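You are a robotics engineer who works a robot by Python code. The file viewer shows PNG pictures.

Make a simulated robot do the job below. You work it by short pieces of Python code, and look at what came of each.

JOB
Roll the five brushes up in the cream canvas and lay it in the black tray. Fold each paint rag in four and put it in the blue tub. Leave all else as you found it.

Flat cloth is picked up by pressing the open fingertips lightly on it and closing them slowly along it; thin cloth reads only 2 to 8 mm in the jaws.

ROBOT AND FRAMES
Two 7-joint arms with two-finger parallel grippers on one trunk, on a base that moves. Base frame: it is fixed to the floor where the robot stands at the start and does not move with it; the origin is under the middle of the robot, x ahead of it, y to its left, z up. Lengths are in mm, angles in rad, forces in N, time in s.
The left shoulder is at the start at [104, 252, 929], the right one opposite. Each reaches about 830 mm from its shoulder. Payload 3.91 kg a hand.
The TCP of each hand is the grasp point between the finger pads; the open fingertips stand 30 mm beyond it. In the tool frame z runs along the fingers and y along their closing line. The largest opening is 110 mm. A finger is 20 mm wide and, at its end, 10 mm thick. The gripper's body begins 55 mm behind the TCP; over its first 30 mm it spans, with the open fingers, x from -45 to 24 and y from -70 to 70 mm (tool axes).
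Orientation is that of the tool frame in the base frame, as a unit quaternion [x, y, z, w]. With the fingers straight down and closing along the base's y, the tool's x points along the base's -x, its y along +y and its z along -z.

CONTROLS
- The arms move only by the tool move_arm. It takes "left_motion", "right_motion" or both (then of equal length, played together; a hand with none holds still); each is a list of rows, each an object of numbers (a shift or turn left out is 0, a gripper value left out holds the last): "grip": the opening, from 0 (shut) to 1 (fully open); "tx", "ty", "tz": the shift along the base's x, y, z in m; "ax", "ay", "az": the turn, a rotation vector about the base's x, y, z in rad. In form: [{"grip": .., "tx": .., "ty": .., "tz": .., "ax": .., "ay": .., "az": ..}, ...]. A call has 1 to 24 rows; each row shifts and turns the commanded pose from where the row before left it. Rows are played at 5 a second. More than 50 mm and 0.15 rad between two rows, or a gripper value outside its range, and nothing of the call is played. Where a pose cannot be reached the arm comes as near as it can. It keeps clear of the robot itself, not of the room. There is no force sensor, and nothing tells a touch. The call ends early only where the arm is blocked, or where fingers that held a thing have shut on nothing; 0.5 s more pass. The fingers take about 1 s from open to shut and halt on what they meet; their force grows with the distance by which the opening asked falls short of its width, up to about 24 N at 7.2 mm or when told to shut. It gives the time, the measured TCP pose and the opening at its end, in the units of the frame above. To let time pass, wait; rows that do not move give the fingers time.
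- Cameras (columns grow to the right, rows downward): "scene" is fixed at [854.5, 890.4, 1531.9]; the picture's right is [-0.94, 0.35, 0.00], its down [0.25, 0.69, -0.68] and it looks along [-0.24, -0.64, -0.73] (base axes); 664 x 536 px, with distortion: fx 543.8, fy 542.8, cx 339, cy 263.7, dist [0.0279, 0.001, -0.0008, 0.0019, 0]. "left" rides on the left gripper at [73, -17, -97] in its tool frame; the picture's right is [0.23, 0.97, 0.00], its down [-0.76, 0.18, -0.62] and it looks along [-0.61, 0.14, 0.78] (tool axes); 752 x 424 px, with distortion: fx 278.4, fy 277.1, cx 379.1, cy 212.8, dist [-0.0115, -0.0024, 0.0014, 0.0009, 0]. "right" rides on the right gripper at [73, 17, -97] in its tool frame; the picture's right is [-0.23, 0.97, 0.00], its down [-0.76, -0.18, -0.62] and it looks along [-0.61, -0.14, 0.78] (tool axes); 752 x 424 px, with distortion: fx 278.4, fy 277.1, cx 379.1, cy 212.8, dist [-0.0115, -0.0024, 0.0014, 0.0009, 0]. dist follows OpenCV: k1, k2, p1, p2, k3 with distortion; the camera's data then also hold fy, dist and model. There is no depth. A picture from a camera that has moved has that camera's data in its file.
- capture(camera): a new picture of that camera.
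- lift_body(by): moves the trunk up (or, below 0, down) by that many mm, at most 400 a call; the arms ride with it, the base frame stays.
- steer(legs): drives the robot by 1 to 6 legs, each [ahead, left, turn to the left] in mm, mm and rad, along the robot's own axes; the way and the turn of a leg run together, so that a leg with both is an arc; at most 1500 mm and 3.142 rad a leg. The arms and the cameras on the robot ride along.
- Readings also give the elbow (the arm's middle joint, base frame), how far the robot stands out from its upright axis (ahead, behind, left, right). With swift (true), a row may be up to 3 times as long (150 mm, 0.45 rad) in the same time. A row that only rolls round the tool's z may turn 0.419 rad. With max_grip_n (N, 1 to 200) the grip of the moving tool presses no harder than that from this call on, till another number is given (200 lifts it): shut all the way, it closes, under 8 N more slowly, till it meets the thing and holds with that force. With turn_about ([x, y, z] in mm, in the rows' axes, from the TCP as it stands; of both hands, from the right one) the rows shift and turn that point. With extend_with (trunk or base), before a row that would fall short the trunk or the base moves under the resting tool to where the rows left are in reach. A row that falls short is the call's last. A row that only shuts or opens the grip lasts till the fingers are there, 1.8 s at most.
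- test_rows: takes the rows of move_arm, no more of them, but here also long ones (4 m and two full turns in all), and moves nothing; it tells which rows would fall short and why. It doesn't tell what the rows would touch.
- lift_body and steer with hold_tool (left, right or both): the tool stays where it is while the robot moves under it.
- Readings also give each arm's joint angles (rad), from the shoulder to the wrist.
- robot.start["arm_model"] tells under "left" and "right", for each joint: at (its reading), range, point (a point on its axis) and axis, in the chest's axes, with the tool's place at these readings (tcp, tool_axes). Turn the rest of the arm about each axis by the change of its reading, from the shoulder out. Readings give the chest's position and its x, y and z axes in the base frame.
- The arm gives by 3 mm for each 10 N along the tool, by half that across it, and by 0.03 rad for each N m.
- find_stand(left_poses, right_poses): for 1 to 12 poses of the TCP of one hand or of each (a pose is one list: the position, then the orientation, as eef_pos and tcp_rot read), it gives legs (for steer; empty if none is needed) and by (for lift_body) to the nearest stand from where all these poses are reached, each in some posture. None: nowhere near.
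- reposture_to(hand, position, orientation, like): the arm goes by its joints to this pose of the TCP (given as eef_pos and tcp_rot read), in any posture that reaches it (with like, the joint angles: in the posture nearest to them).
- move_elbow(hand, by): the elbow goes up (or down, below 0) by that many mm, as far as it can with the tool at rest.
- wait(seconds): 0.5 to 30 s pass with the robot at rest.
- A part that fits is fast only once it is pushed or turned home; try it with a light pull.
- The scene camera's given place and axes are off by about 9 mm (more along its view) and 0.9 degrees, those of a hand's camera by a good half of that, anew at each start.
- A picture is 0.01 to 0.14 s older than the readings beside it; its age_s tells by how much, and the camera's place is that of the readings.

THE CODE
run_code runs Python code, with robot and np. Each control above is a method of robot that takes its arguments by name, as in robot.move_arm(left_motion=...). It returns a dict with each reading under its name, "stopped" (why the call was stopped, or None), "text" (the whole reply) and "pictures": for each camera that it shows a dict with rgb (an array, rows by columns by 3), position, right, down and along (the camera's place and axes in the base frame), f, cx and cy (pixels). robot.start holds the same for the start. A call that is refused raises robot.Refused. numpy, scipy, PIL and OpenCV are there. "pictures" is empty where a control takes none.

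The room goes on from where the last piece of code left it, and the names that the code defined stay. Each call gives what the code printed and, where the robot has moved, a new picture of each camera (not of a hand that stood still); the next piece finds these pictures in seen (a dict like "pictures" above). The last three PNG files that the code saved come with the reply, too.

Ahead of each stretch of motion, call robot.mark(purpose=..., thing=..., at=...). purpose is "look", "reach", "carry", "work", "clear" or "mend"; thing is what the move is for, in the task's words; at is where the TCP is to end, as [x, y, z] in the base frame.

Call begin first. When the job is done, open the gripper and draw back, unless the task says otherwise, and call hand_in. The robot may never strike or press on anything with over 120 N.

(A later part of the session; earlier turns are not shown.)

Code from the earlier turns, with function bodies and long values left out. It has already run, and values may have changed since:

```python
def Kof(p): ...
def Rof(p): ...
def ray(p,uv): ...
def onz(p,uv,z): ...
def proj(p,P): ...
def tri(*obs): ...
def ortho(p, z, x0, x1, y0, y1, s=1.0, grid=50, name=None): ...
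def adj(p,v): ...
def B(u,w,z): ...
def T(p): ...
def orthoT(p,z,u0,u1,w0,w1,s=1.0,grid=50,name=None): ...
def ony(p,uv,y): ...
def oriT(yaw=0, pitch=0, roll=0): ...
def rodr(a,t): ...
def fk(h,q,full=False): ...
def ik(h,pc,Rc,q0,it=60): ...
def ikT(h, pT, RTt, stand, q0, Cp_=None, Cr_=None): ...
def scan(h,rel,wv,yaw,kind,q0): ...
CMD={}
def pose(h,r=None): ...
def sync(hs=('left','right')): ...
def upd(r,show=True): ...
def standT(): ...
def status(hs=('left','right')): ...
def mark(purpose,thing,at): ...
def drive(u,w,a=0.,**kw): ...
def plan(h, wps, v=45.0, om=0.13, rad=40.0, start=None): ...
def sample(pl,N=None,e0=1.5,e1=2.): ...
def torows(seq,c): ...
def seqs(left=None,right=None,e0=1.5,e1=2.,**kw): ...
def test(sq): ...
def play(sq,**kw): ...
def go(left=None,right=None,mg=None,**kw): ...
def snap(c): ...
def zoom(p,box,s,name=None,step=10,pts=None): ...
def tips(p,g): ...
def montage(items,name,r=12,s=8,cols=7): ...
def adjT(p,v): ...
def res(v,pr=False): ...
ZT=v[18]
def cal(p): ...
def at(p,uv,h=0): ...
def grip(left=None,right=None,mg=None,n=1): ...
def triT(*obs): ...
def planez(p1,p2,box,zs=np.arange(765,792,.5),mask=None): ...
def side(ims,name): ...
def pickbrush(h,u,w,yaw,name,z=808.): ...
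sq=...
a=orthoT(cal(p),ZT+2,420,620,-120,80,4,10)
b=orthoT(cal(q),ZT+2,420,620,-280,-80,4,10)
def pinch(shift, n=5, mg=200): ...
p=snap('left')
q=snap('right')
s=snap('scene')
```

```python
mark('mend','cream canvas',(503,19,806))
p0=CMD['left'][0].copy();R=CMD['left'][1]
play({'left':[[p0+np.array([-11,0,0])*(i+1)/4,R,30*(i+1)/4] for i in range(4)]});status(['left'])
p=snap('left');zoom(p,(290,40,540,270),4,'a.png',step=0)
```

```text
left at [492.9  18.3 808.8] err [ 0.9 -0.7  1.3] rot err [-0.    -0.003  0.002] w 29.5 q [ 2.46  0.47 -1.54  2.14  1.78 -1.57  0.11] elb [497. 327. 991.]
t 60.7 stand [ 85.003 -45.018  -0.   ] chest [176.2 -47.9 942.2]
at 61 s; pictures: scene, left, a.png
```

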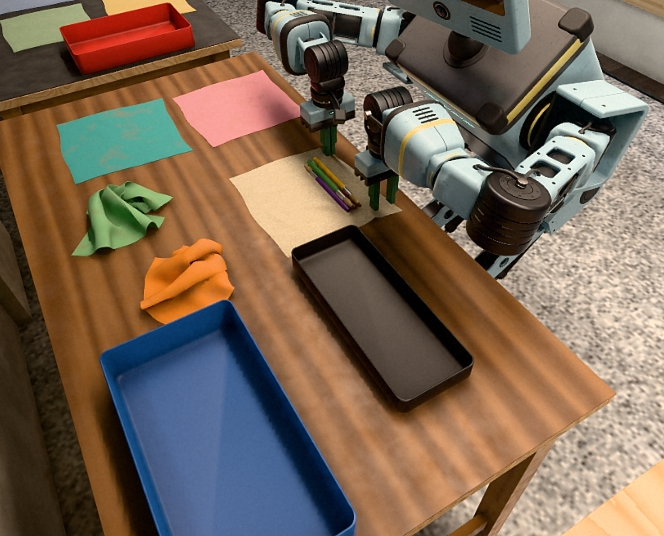

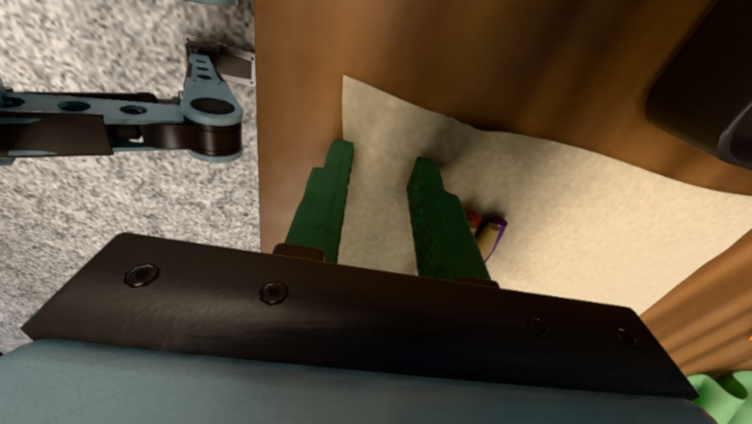

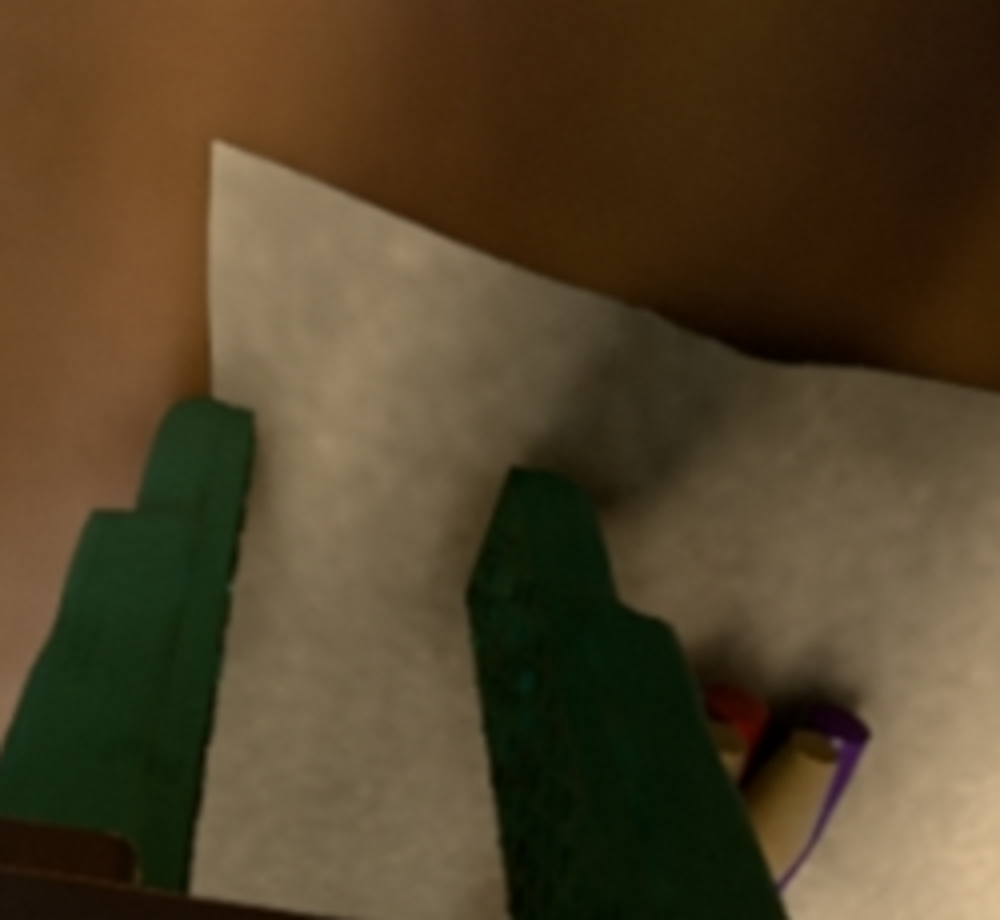

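```python
play({'left':[[np.array([492,19,806.]),oriT(-90,.6),30]]*2});status(['left'])
pinch({'left':(12,0,0)});status()
p=snap('left');zoom(p,(290,40,540,270),4,'a.png',step=0)
```

```text
left at [493.1  18.7 808.6] err [ 1.1 -0.3  2.6] rot err [-0.005 -0.001  0.005] w 29.5 q [ 2.48  0.47 -1.56  2.14  1.8  -1.56  0.1 ] elb [496. 328. 994.]
t 61.3 stand [ 85.102 -45.036  -0.   ] chest [176.7 -47.8 941. ]
left at [504.3  18.  808.7] err [ 0.3 -1.   2.7] rot err [ 0.001 -0.002  0.002] w 5.9 q [ 2.47  0.47 -1.56  2.1   1.79 -1.57  0.07] elb [497. 327. 992.]
right at [ 496.6 -191.4  808.6] err [-0.4 -0.4  1.6] rot err [-0.    -0.003  0.002] w 2.1 q [ 2.46  0.72 -1.54  2.25 -1.36  1.6  -0.04] elb [ 455. -496.  982.]
t 62.5 stand [ 85.003 -45.018  -0.   ] chest [176.5 -47.9 941.1]
at 63 s; pictures: scene, left, a.png
```

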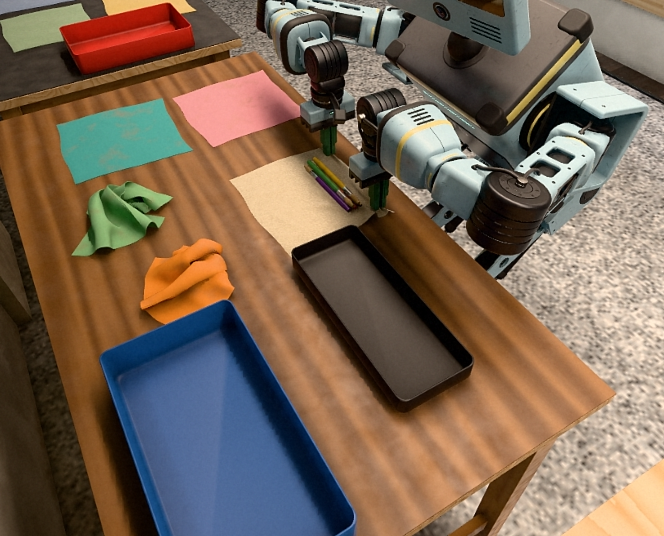

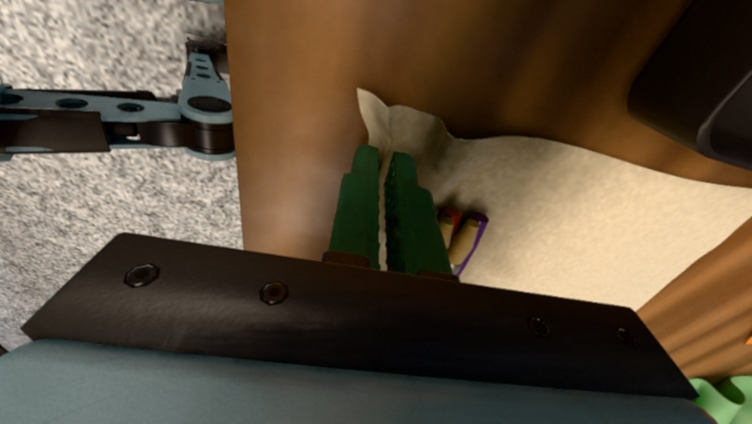

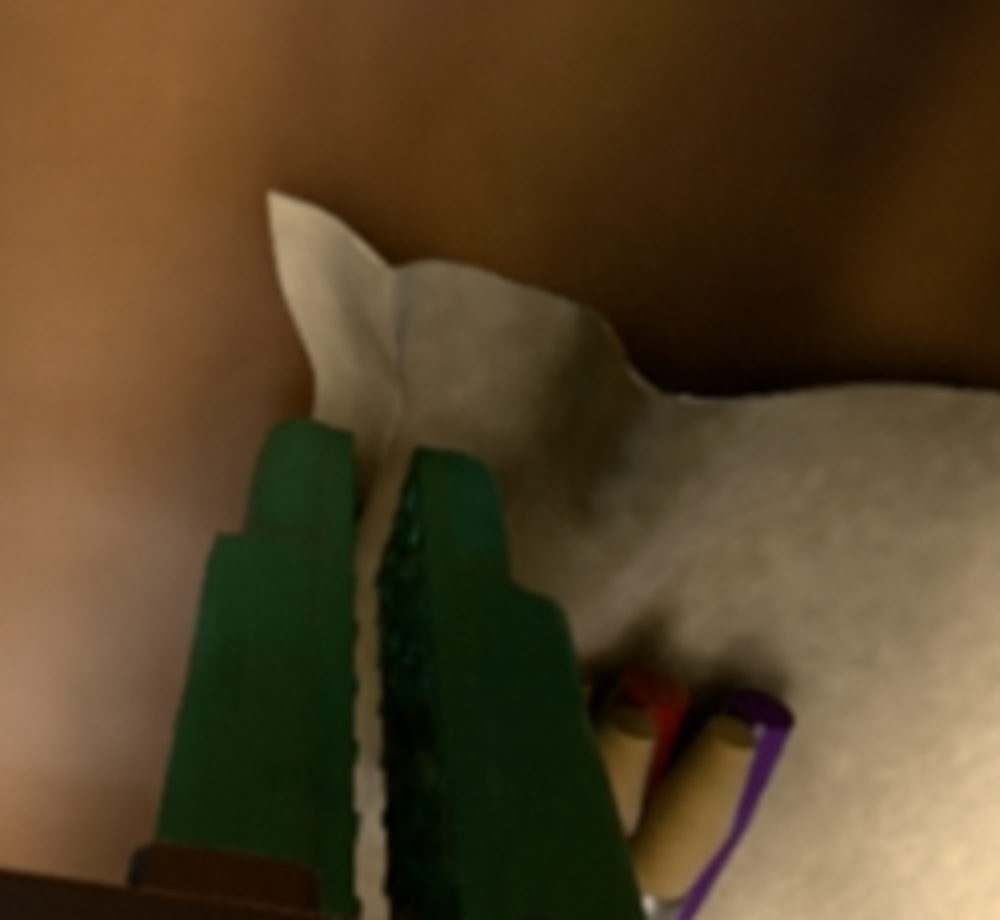

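```python
def tp(u,w,z,R,g=None,v=None):
    o=(np.array([u,w,z],float)-30*R[:,2],R,g);return o if v is None else o+(v,)
mark('work','cream canvas',(525,19,836))
go(left=[tp(505,19,792,oriT(-90,5)),tp(517,19,808,oriT(-90,15))],right=[tp(498,-191,792,oriT(-90,5)),tp(514,-191,810,oriT(-90,15))],v=10,rad=10);status()
p=snap('left');q=snap('right');s=snap('scene')
side([zoom(p,(300,40,540,270),3.3,step=0),zoom(q,(300,0,540,270),3.3,step=0)],'a.png')
zoom(s,(270,120,420,240),8,'b.png',step=0)
```

```text
left at [525.5  18.5 837.3] err [ 0.8 -0.5  0.3] rot err [ 0.002 -0.003  0.001] w 1.8 q [ 2.44  0.44 -1.5   1.85  2.02 -1.7  -0.11] elb [503. 316. 986.]
right at [ 521.9 -190.9  840. ] err [0.1 0.1 1. ] rot err [-0.005 -0.001  0.002] w 2.1 q [ 2.45  0.65 -1.5   1.96 -1.11  1.75 -0.21] elb [ 468. -479.  983.]
t 64.3 stand [ 85.003 -45.018  -0.   ] chest [176.8 -47.9 941. ]
at 65 s; pictures: scene, right, left, a.png, b.png
```

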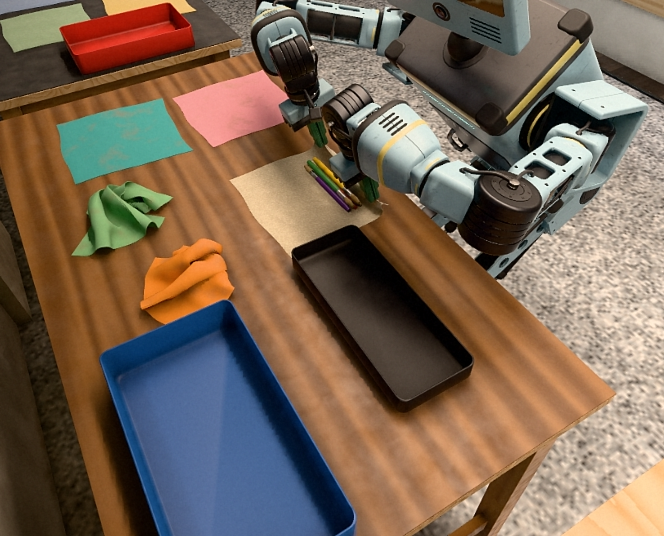

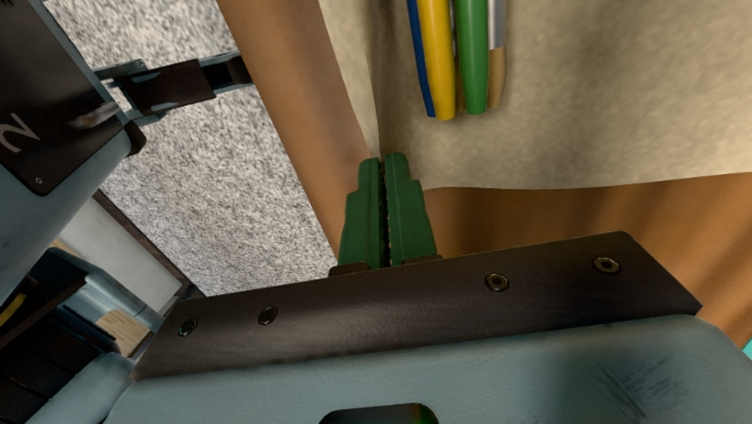

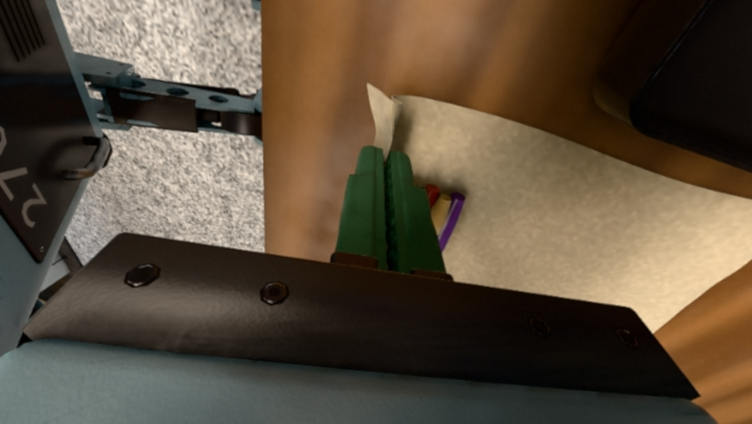

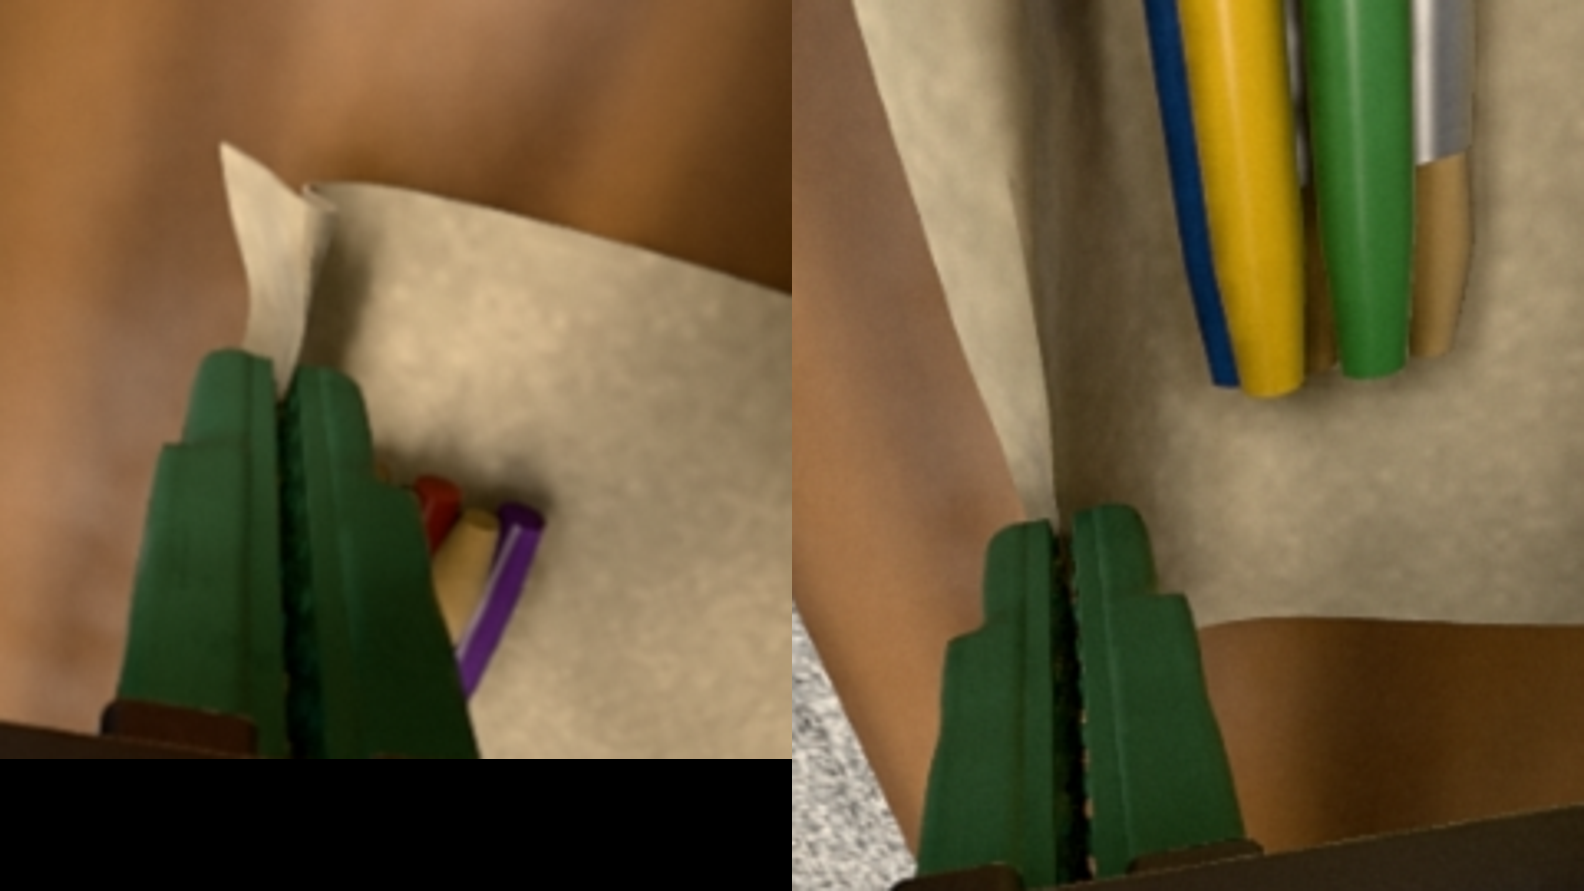

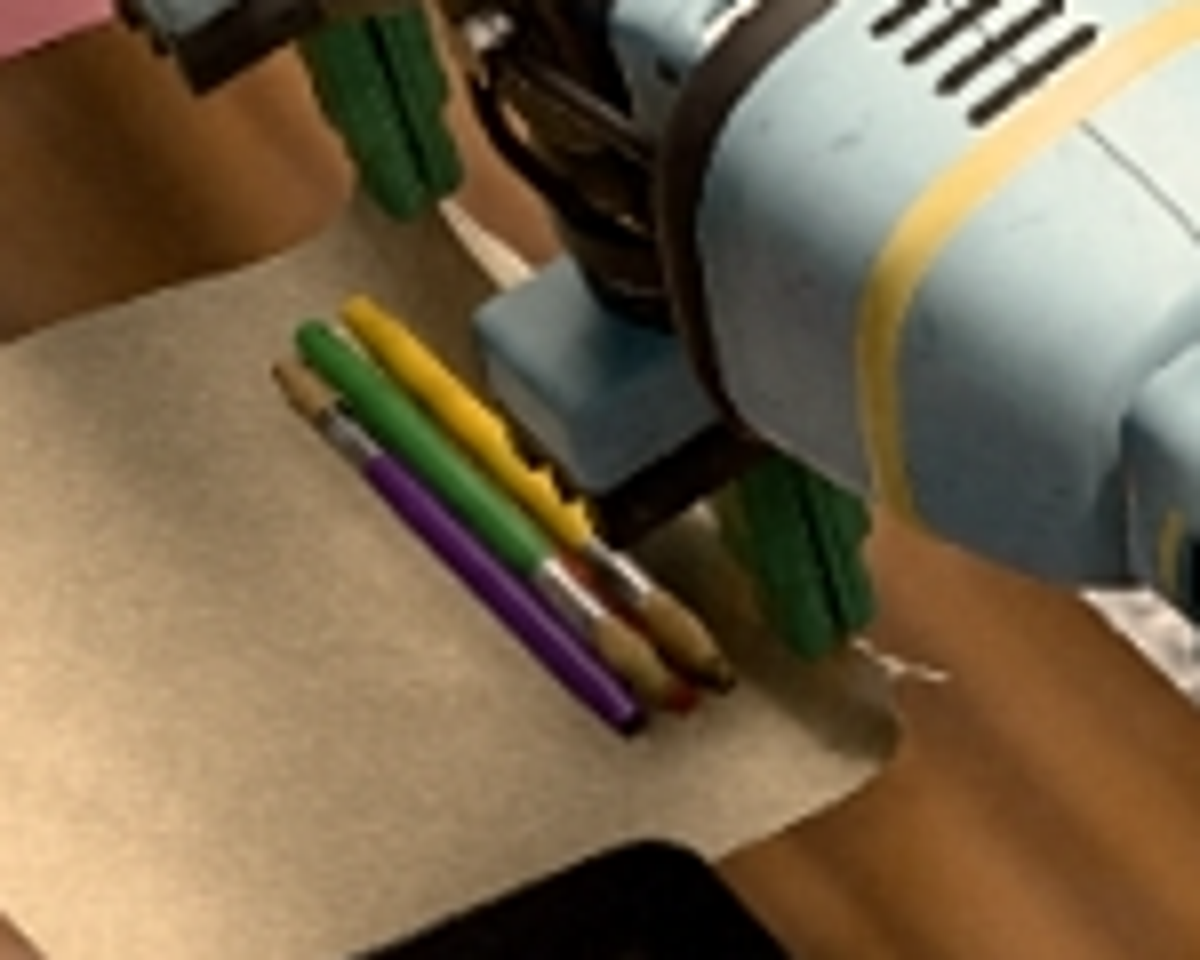

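```python
sq=seqs(left=[tp(538,19,814,oriT(-90,35)),tp(556,19,810,oriT(-90,55))],right=[tp(537,-191,815,oriT(-90,35)),tp(556,-191,810,oriT(-90,55))],v=10,rad=10)
print(test(sq))
mark('work','cream canvas',(580,19,827))
play(sq);status()
p=snap('left');q=snap('right');s=snap('scene')
side([zoom(p,(280,30,520,270),3.3,step=0),zoom(q,(280,0,520,270),3.3,step=0)],'a.png')
```

```text
every row is in reach
left at [580.9  18.1 827.7] err [ 0.4 -0.9  0.5] rot err [ 0.003 -0.006  0.001] w 2.0 q [ 2.42  0.19 -1.83  1.12  2.59 -2.01 -0.55] elb [522. 238. 973.]
right at [ 580.6 -191.3  828.8] err [ 0.1 -0.3  1.6] rot err [ 0.004 -0.002  0.001] w 2.1 q [ 2.5   0.35 -1.98  1.24 -0.53  2.01 -0.68] elb [ 506. -389.  996.]
t 66.7 stand [ 85.003 -45.018  -0.   ] chest [176.2 -47.8 942.8]
at 67 s; pictures: scene, right, left, a.png
```

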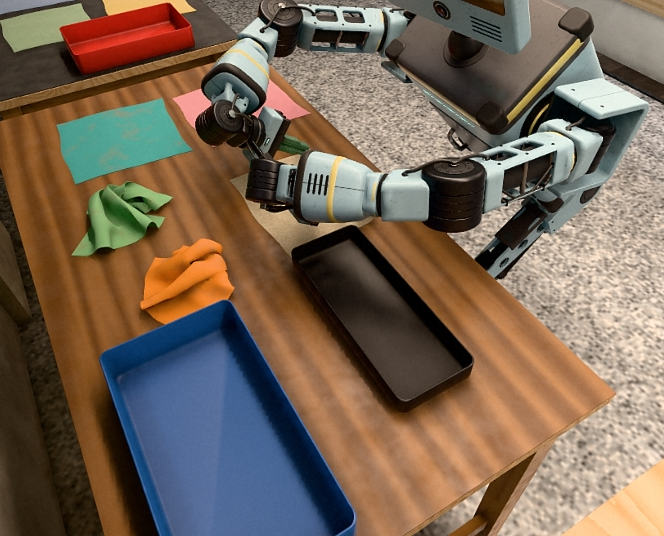

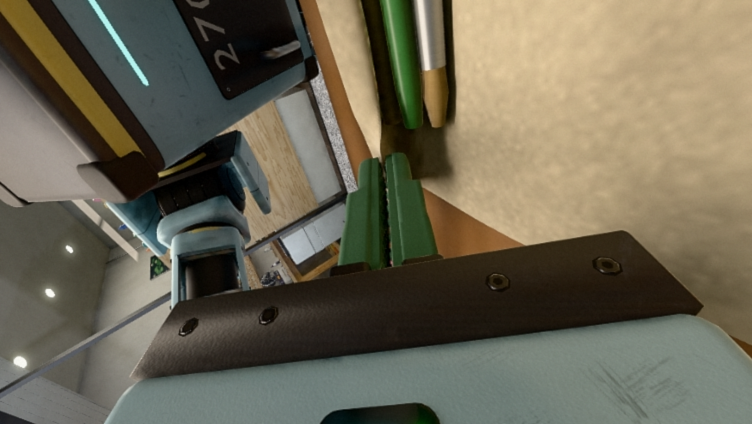

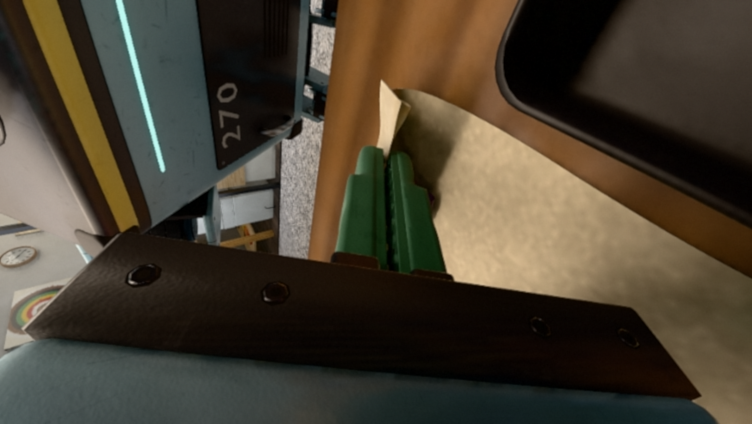

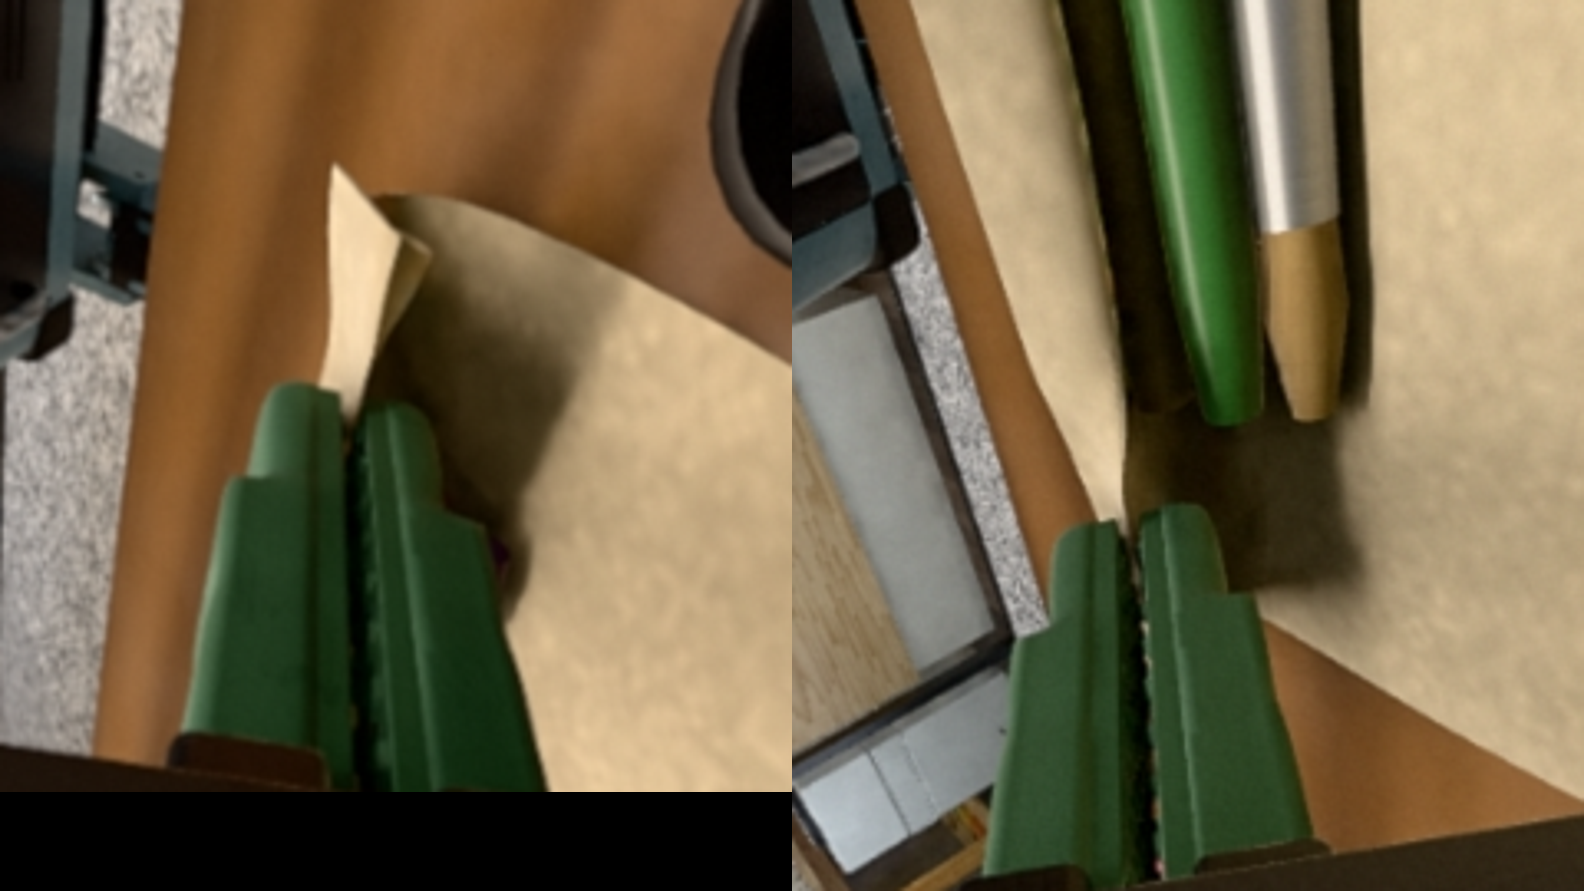

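```python
sq=seqs(left=[tp(567,19,808,oriT(-90,53)),tp(576,19,801,oriT(-90,51))],right=[tp(567,-191,808,oriT(-90,53)),tp(577,-191,801,oriT(-90,51))],v=7,rad=10)
print(test(sq))
mark('work','cream canvas',(599,19,820))
play(sq);status()
p=snap('left');q=snap('right');s=snap('scene')
side([zoom(p,(280,30,520,270),3.3,step=0),zoom(q,(280,0,520,270),3.3,step=0)],'a.png')
```

```text
every row is in reach
left at [600.2  18.6 820.9] err [ 0.8 -0.4  1. ] rot err [ 0.002 -0.004  0.003] w 2.0 q [ 2.43  0.16 -1.87  1.04  2.54 -2.   -0.62] elb [523. 228. 976.]
right at [ 600.3 -191.3  821.1] err [-0.  -0.3  1.2] rot err [-0.004  0.     0.001] w 2.1 q [ 2.49  0.32 -1.97  1.16 -0.6   2.01 -0.73] elb [ 509. -379.  993.]
t 68.0 stand [ 85.003 -45.018  -0.   ] chest [176.3 -48.  941.9]
at 68 s; pictures: scene, right, left, a.png
```

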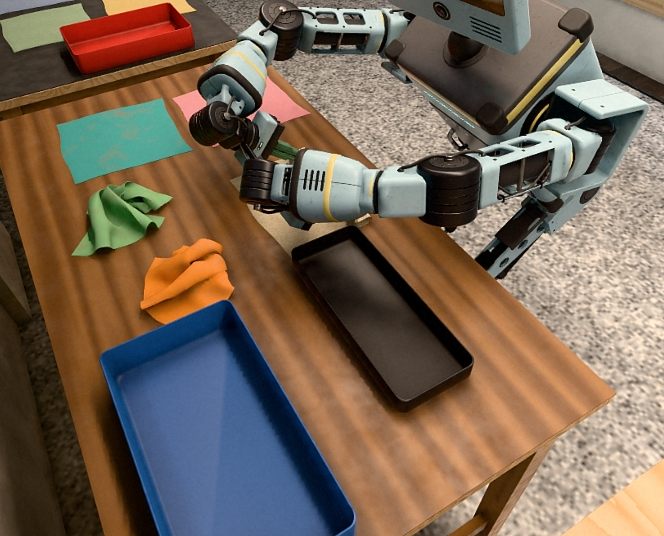

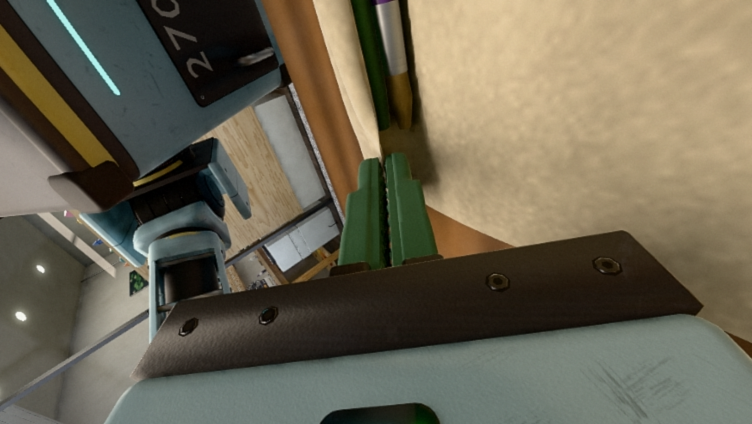

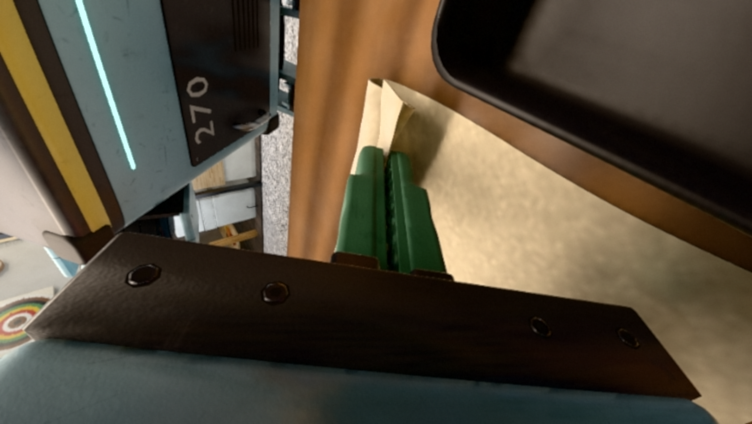

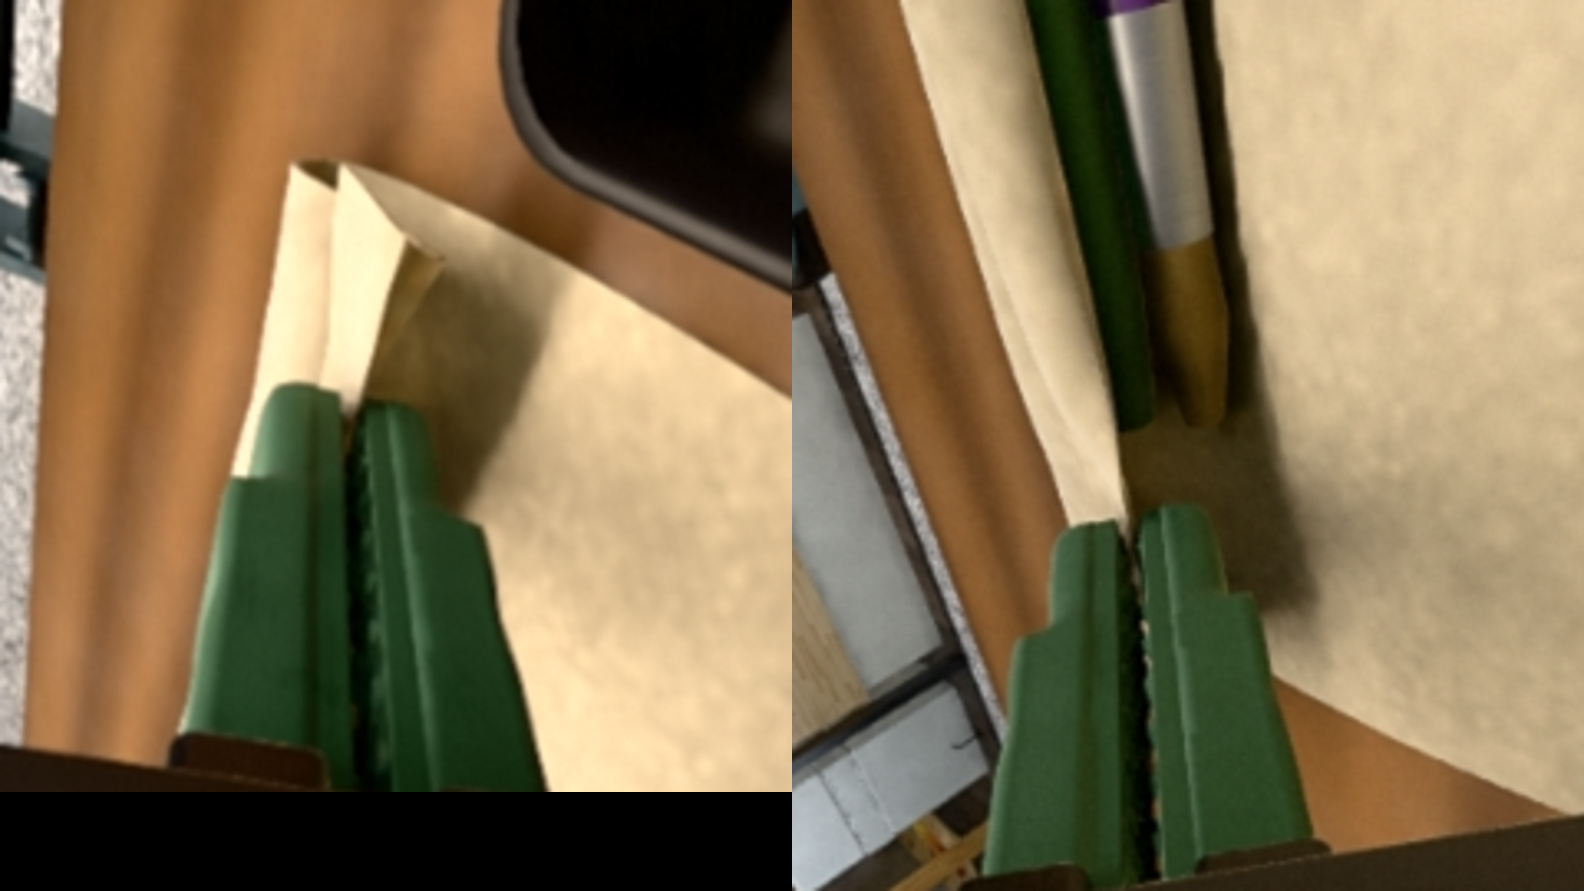

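```python
print(at(q,(404,128),8),at(q,(398,73),8),at(q,(391,2),8))
mark('clear','cream canvas',(640,19,870))
CMD['left'][2]=CMD['right'][2]=2
grip(16,16,n=2)
sq=seqs(left=[tp(596,19,815,oriT(-90,48),20),tp(640,19,850,oriT(-90,25),28,30)],right=[tp(597,-191,815,oriT(-90,48),20),tp(640,-191,850,oriT(-90,25),28,30)],v=12,rad=10)
print(test(sq));play(sq);status()
p=snap('left');q=snap('right');s=snap('scene')
side([zoom(p,(180,0,520,270),2.3,step=0),zoom(q,(180,0,520,270),2.3,step=0)],'a.png')
```

```text
[ 578.6 -173.   785.4] [ 581.4 -146.2  785.4] [ 584.7 -120.1  785.4]
every row is in reach
left at [653.9  19.  877.8] err [ 1.2 -0.   0.6] rot err [-0.     0.001  0.001] w 28.7 q [ 2.67  0.14 -1.96  1.04  2.4  -1.82 -0.73] elb [ 503.  223. 1051.]
right at [ 652.9 -190.7  878.6] err [0.2 0.3 1.4] rot err [ 0.002 -0.001  0.004] w 27.3 q [ 2.71  0.32 -2.    1.17 -0.78  1.82 -0.8 ] elb [ 489. -379. 1058.]
t 71.1 stand [ 85.003 -45.018  -0.   ] chest [176.4 -48.  941.4]
at 71 s; pictures: scene, right, left, a.png
```

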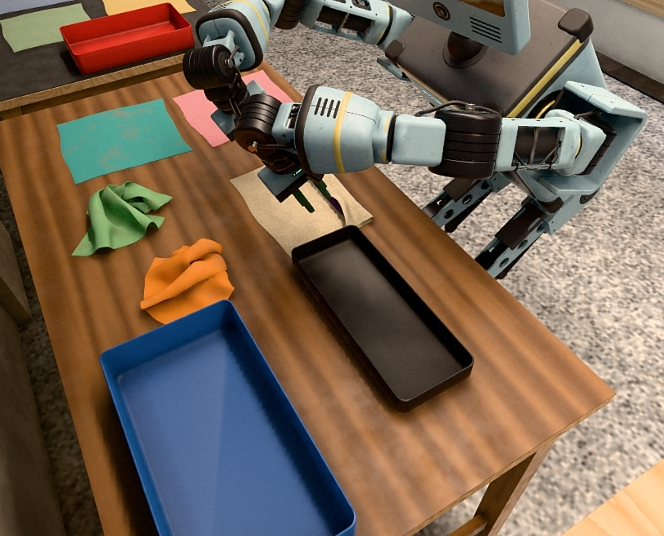

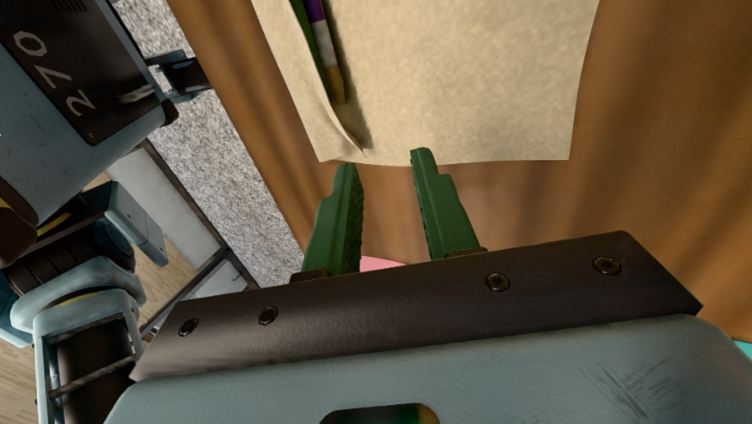

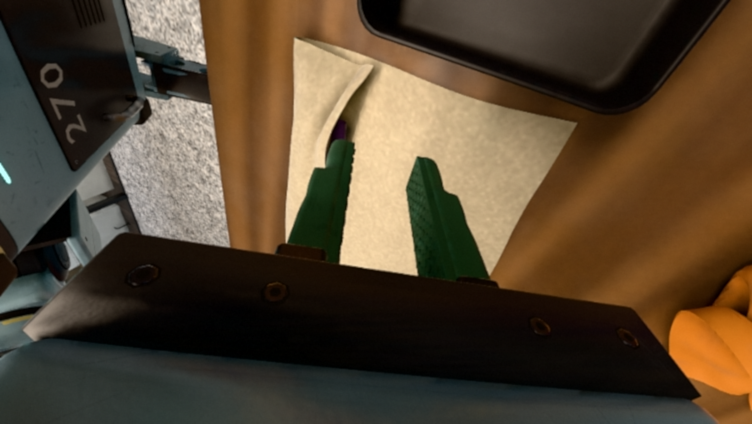

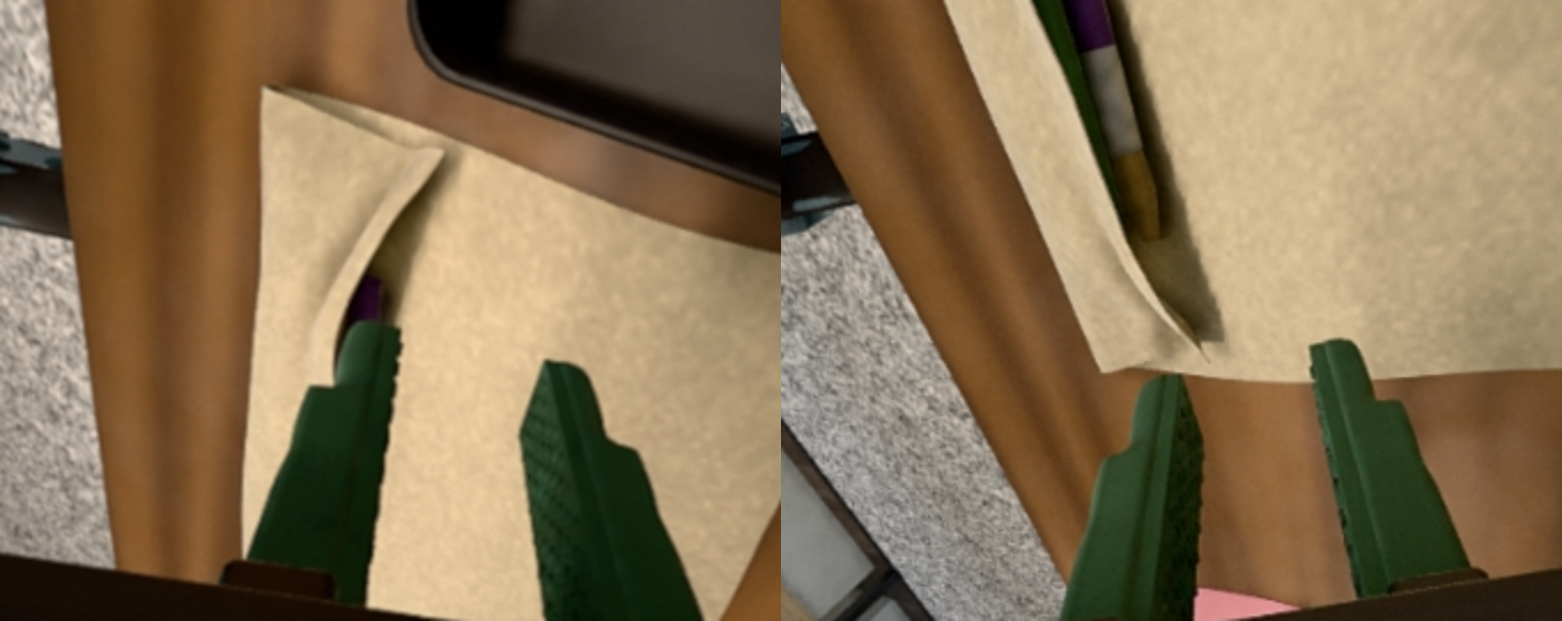

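```python
a=orthoT(cal(p),ZT+15,490,760,-110,90,3.5,20);b=orthoT(cal(q),ZT+15,490,760,-260,-60,3.5,20);side([a,b],'a.png')
zoom(s,(290,160,400,240),10,'b.png',step=0)
side([zoom(p,(270,20,400,260),5,step=0),zoom(q,(240,0,400,180),5,step=0)],'c.png')
```

```text
at 71 s; pictures: a.png, b.png, c.png
```

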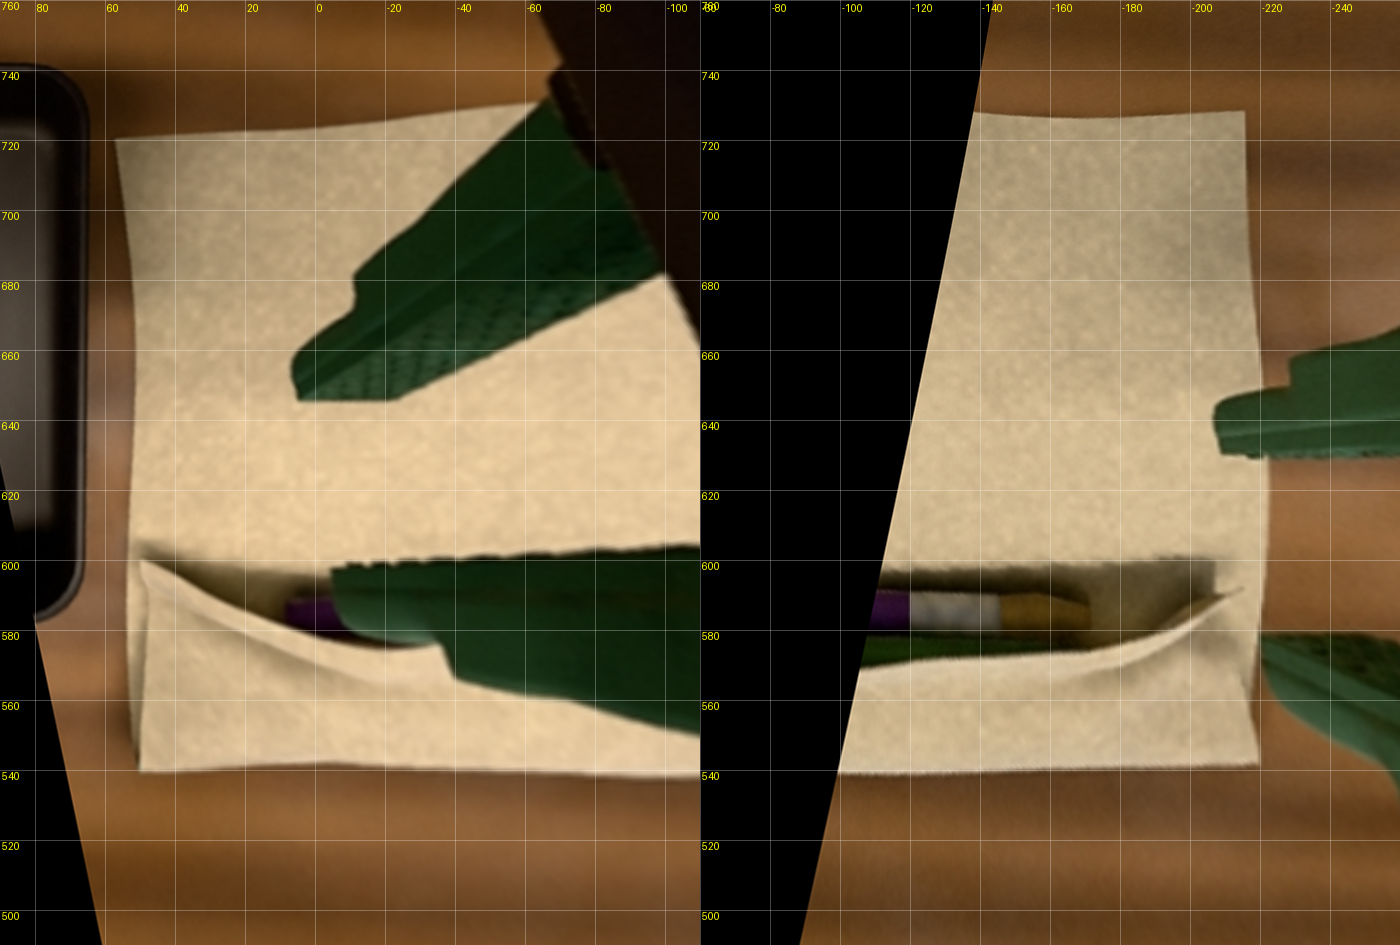

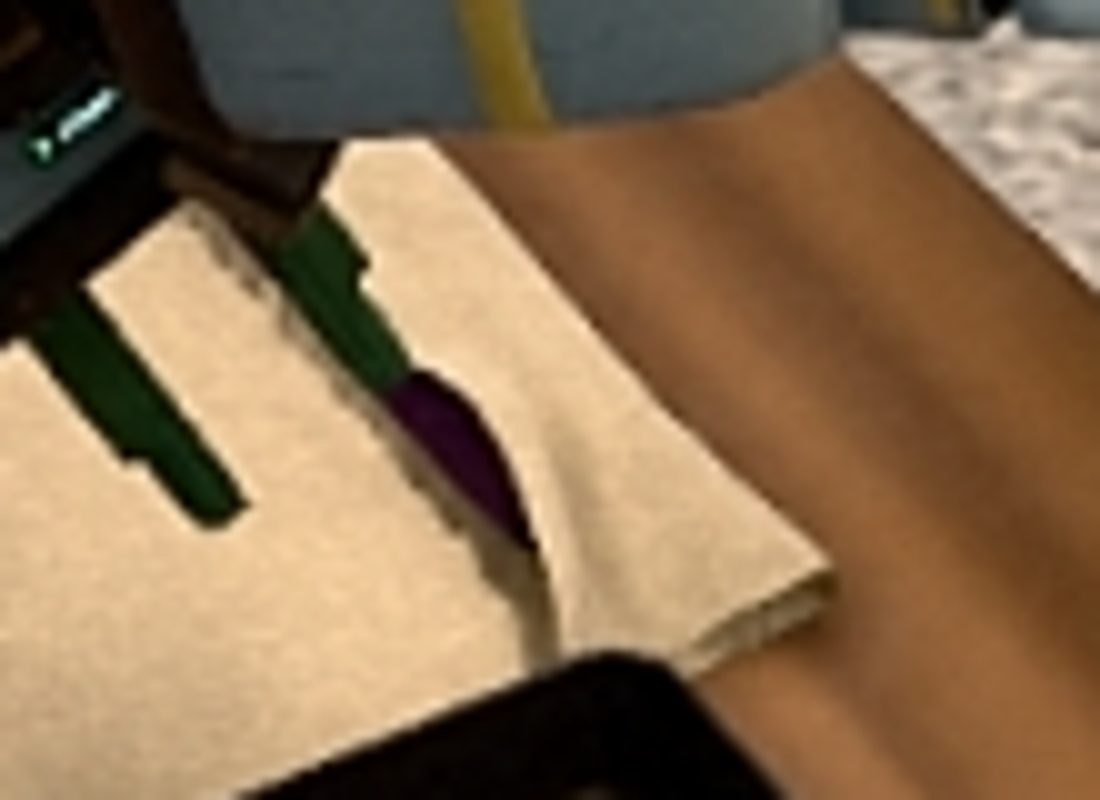

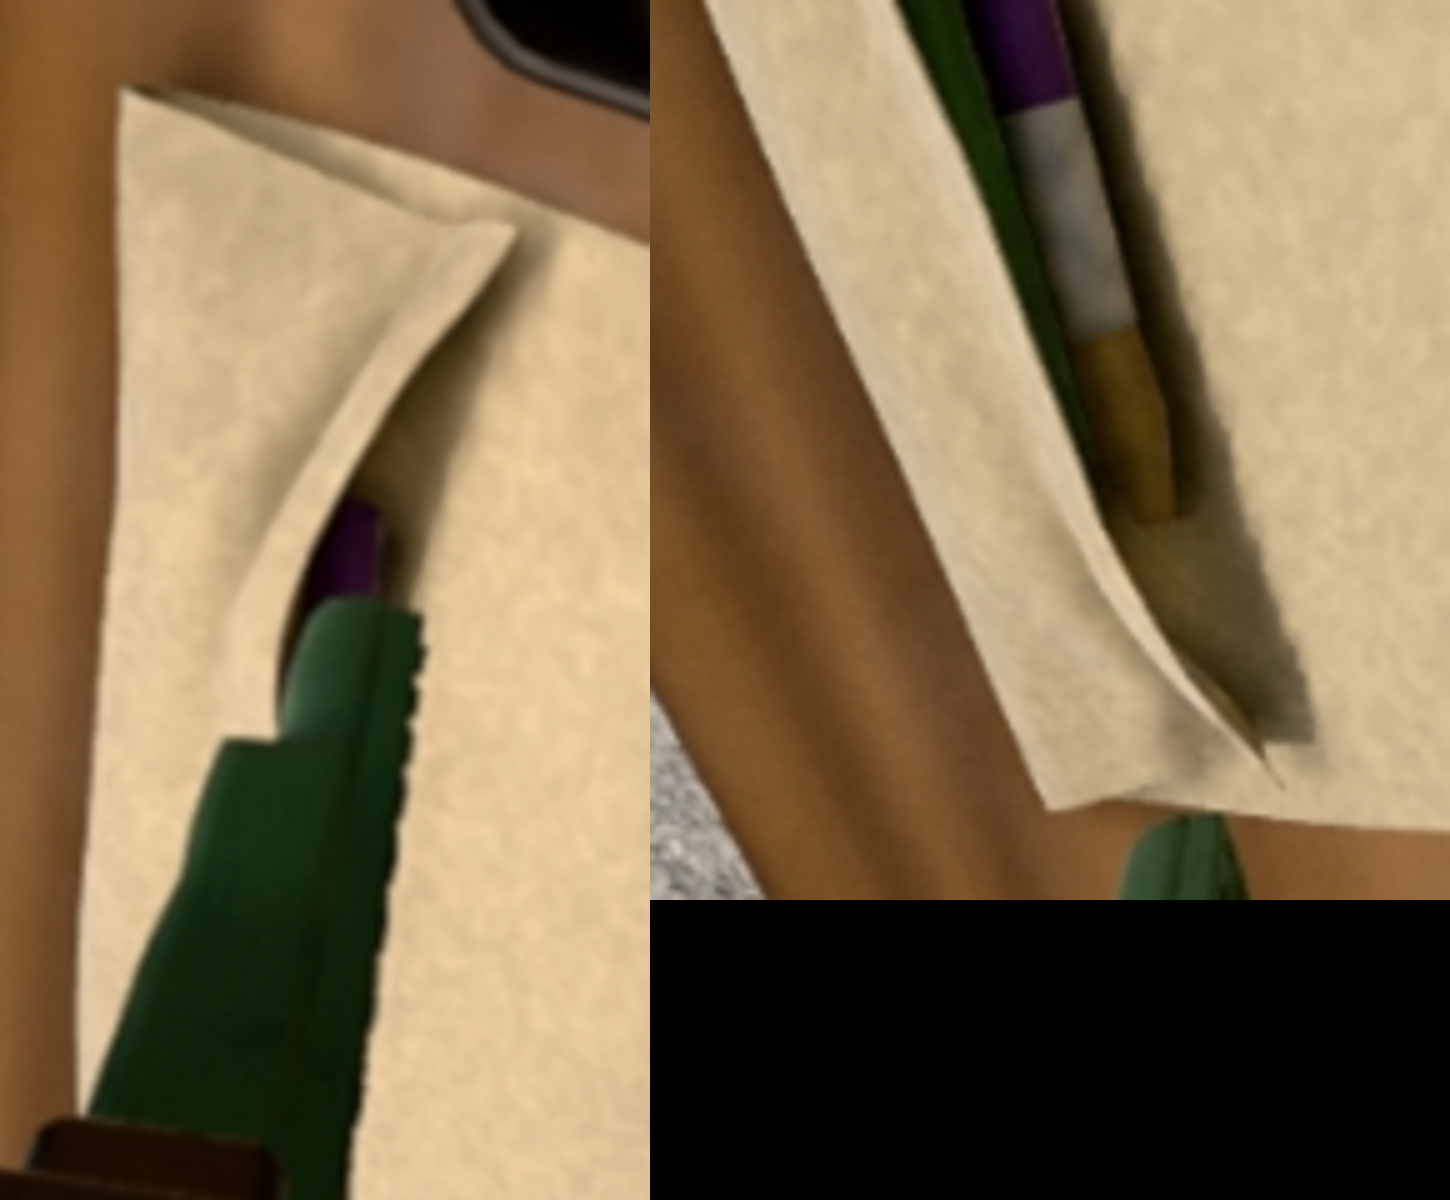

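```python
mark('reach','cream canvas',(704,19,822))
sq=seqs(left=[((700,19,850),oriT(-90,4),34),((704,19,822),oriT(-90,.7),34)],right=[((702,-189,850),oriT(-90,4),34),((706,-189,822),oriT(-90,0),34)],v=25,rad=20)
print(test(sq));play(sq);status()
p=snap('left');q=snap('right');s=snap('scene')
a=orthoT(cal(p),ZT+2,500,760,-110,90,3.5,20);b=orthoT(cal(q),ZT+2,500,760,-260,-60,3.5,20);side([a,b],'a.png')
```

```text
every row is in reach
left at [705.   18.8 822.5] err [ 1.  -0.2  0.5] rot err [-0.     0.001  0.001] w 33.7 q [ 2.66  0.22 -1.97  1.25  2.05 -1.43 -0.64] elb [ 503.  248. 1045.]
right at [ 705.7 -189.2  823.2] err [-0.3 -0.2  1.2] rot err [-0.    -0.003  0.002] w 34.3 q [ 2.67  0.4  -1.97  1.38 -1.16  1.43 -0.7 ] elb [ 486. -405. 1044.]
t 72.8 stand [ 85.003 -45.018  -0.   ] chest [176.3 -48.  941.8]
at 73 s; pictures: scene, right, left, a.png
```

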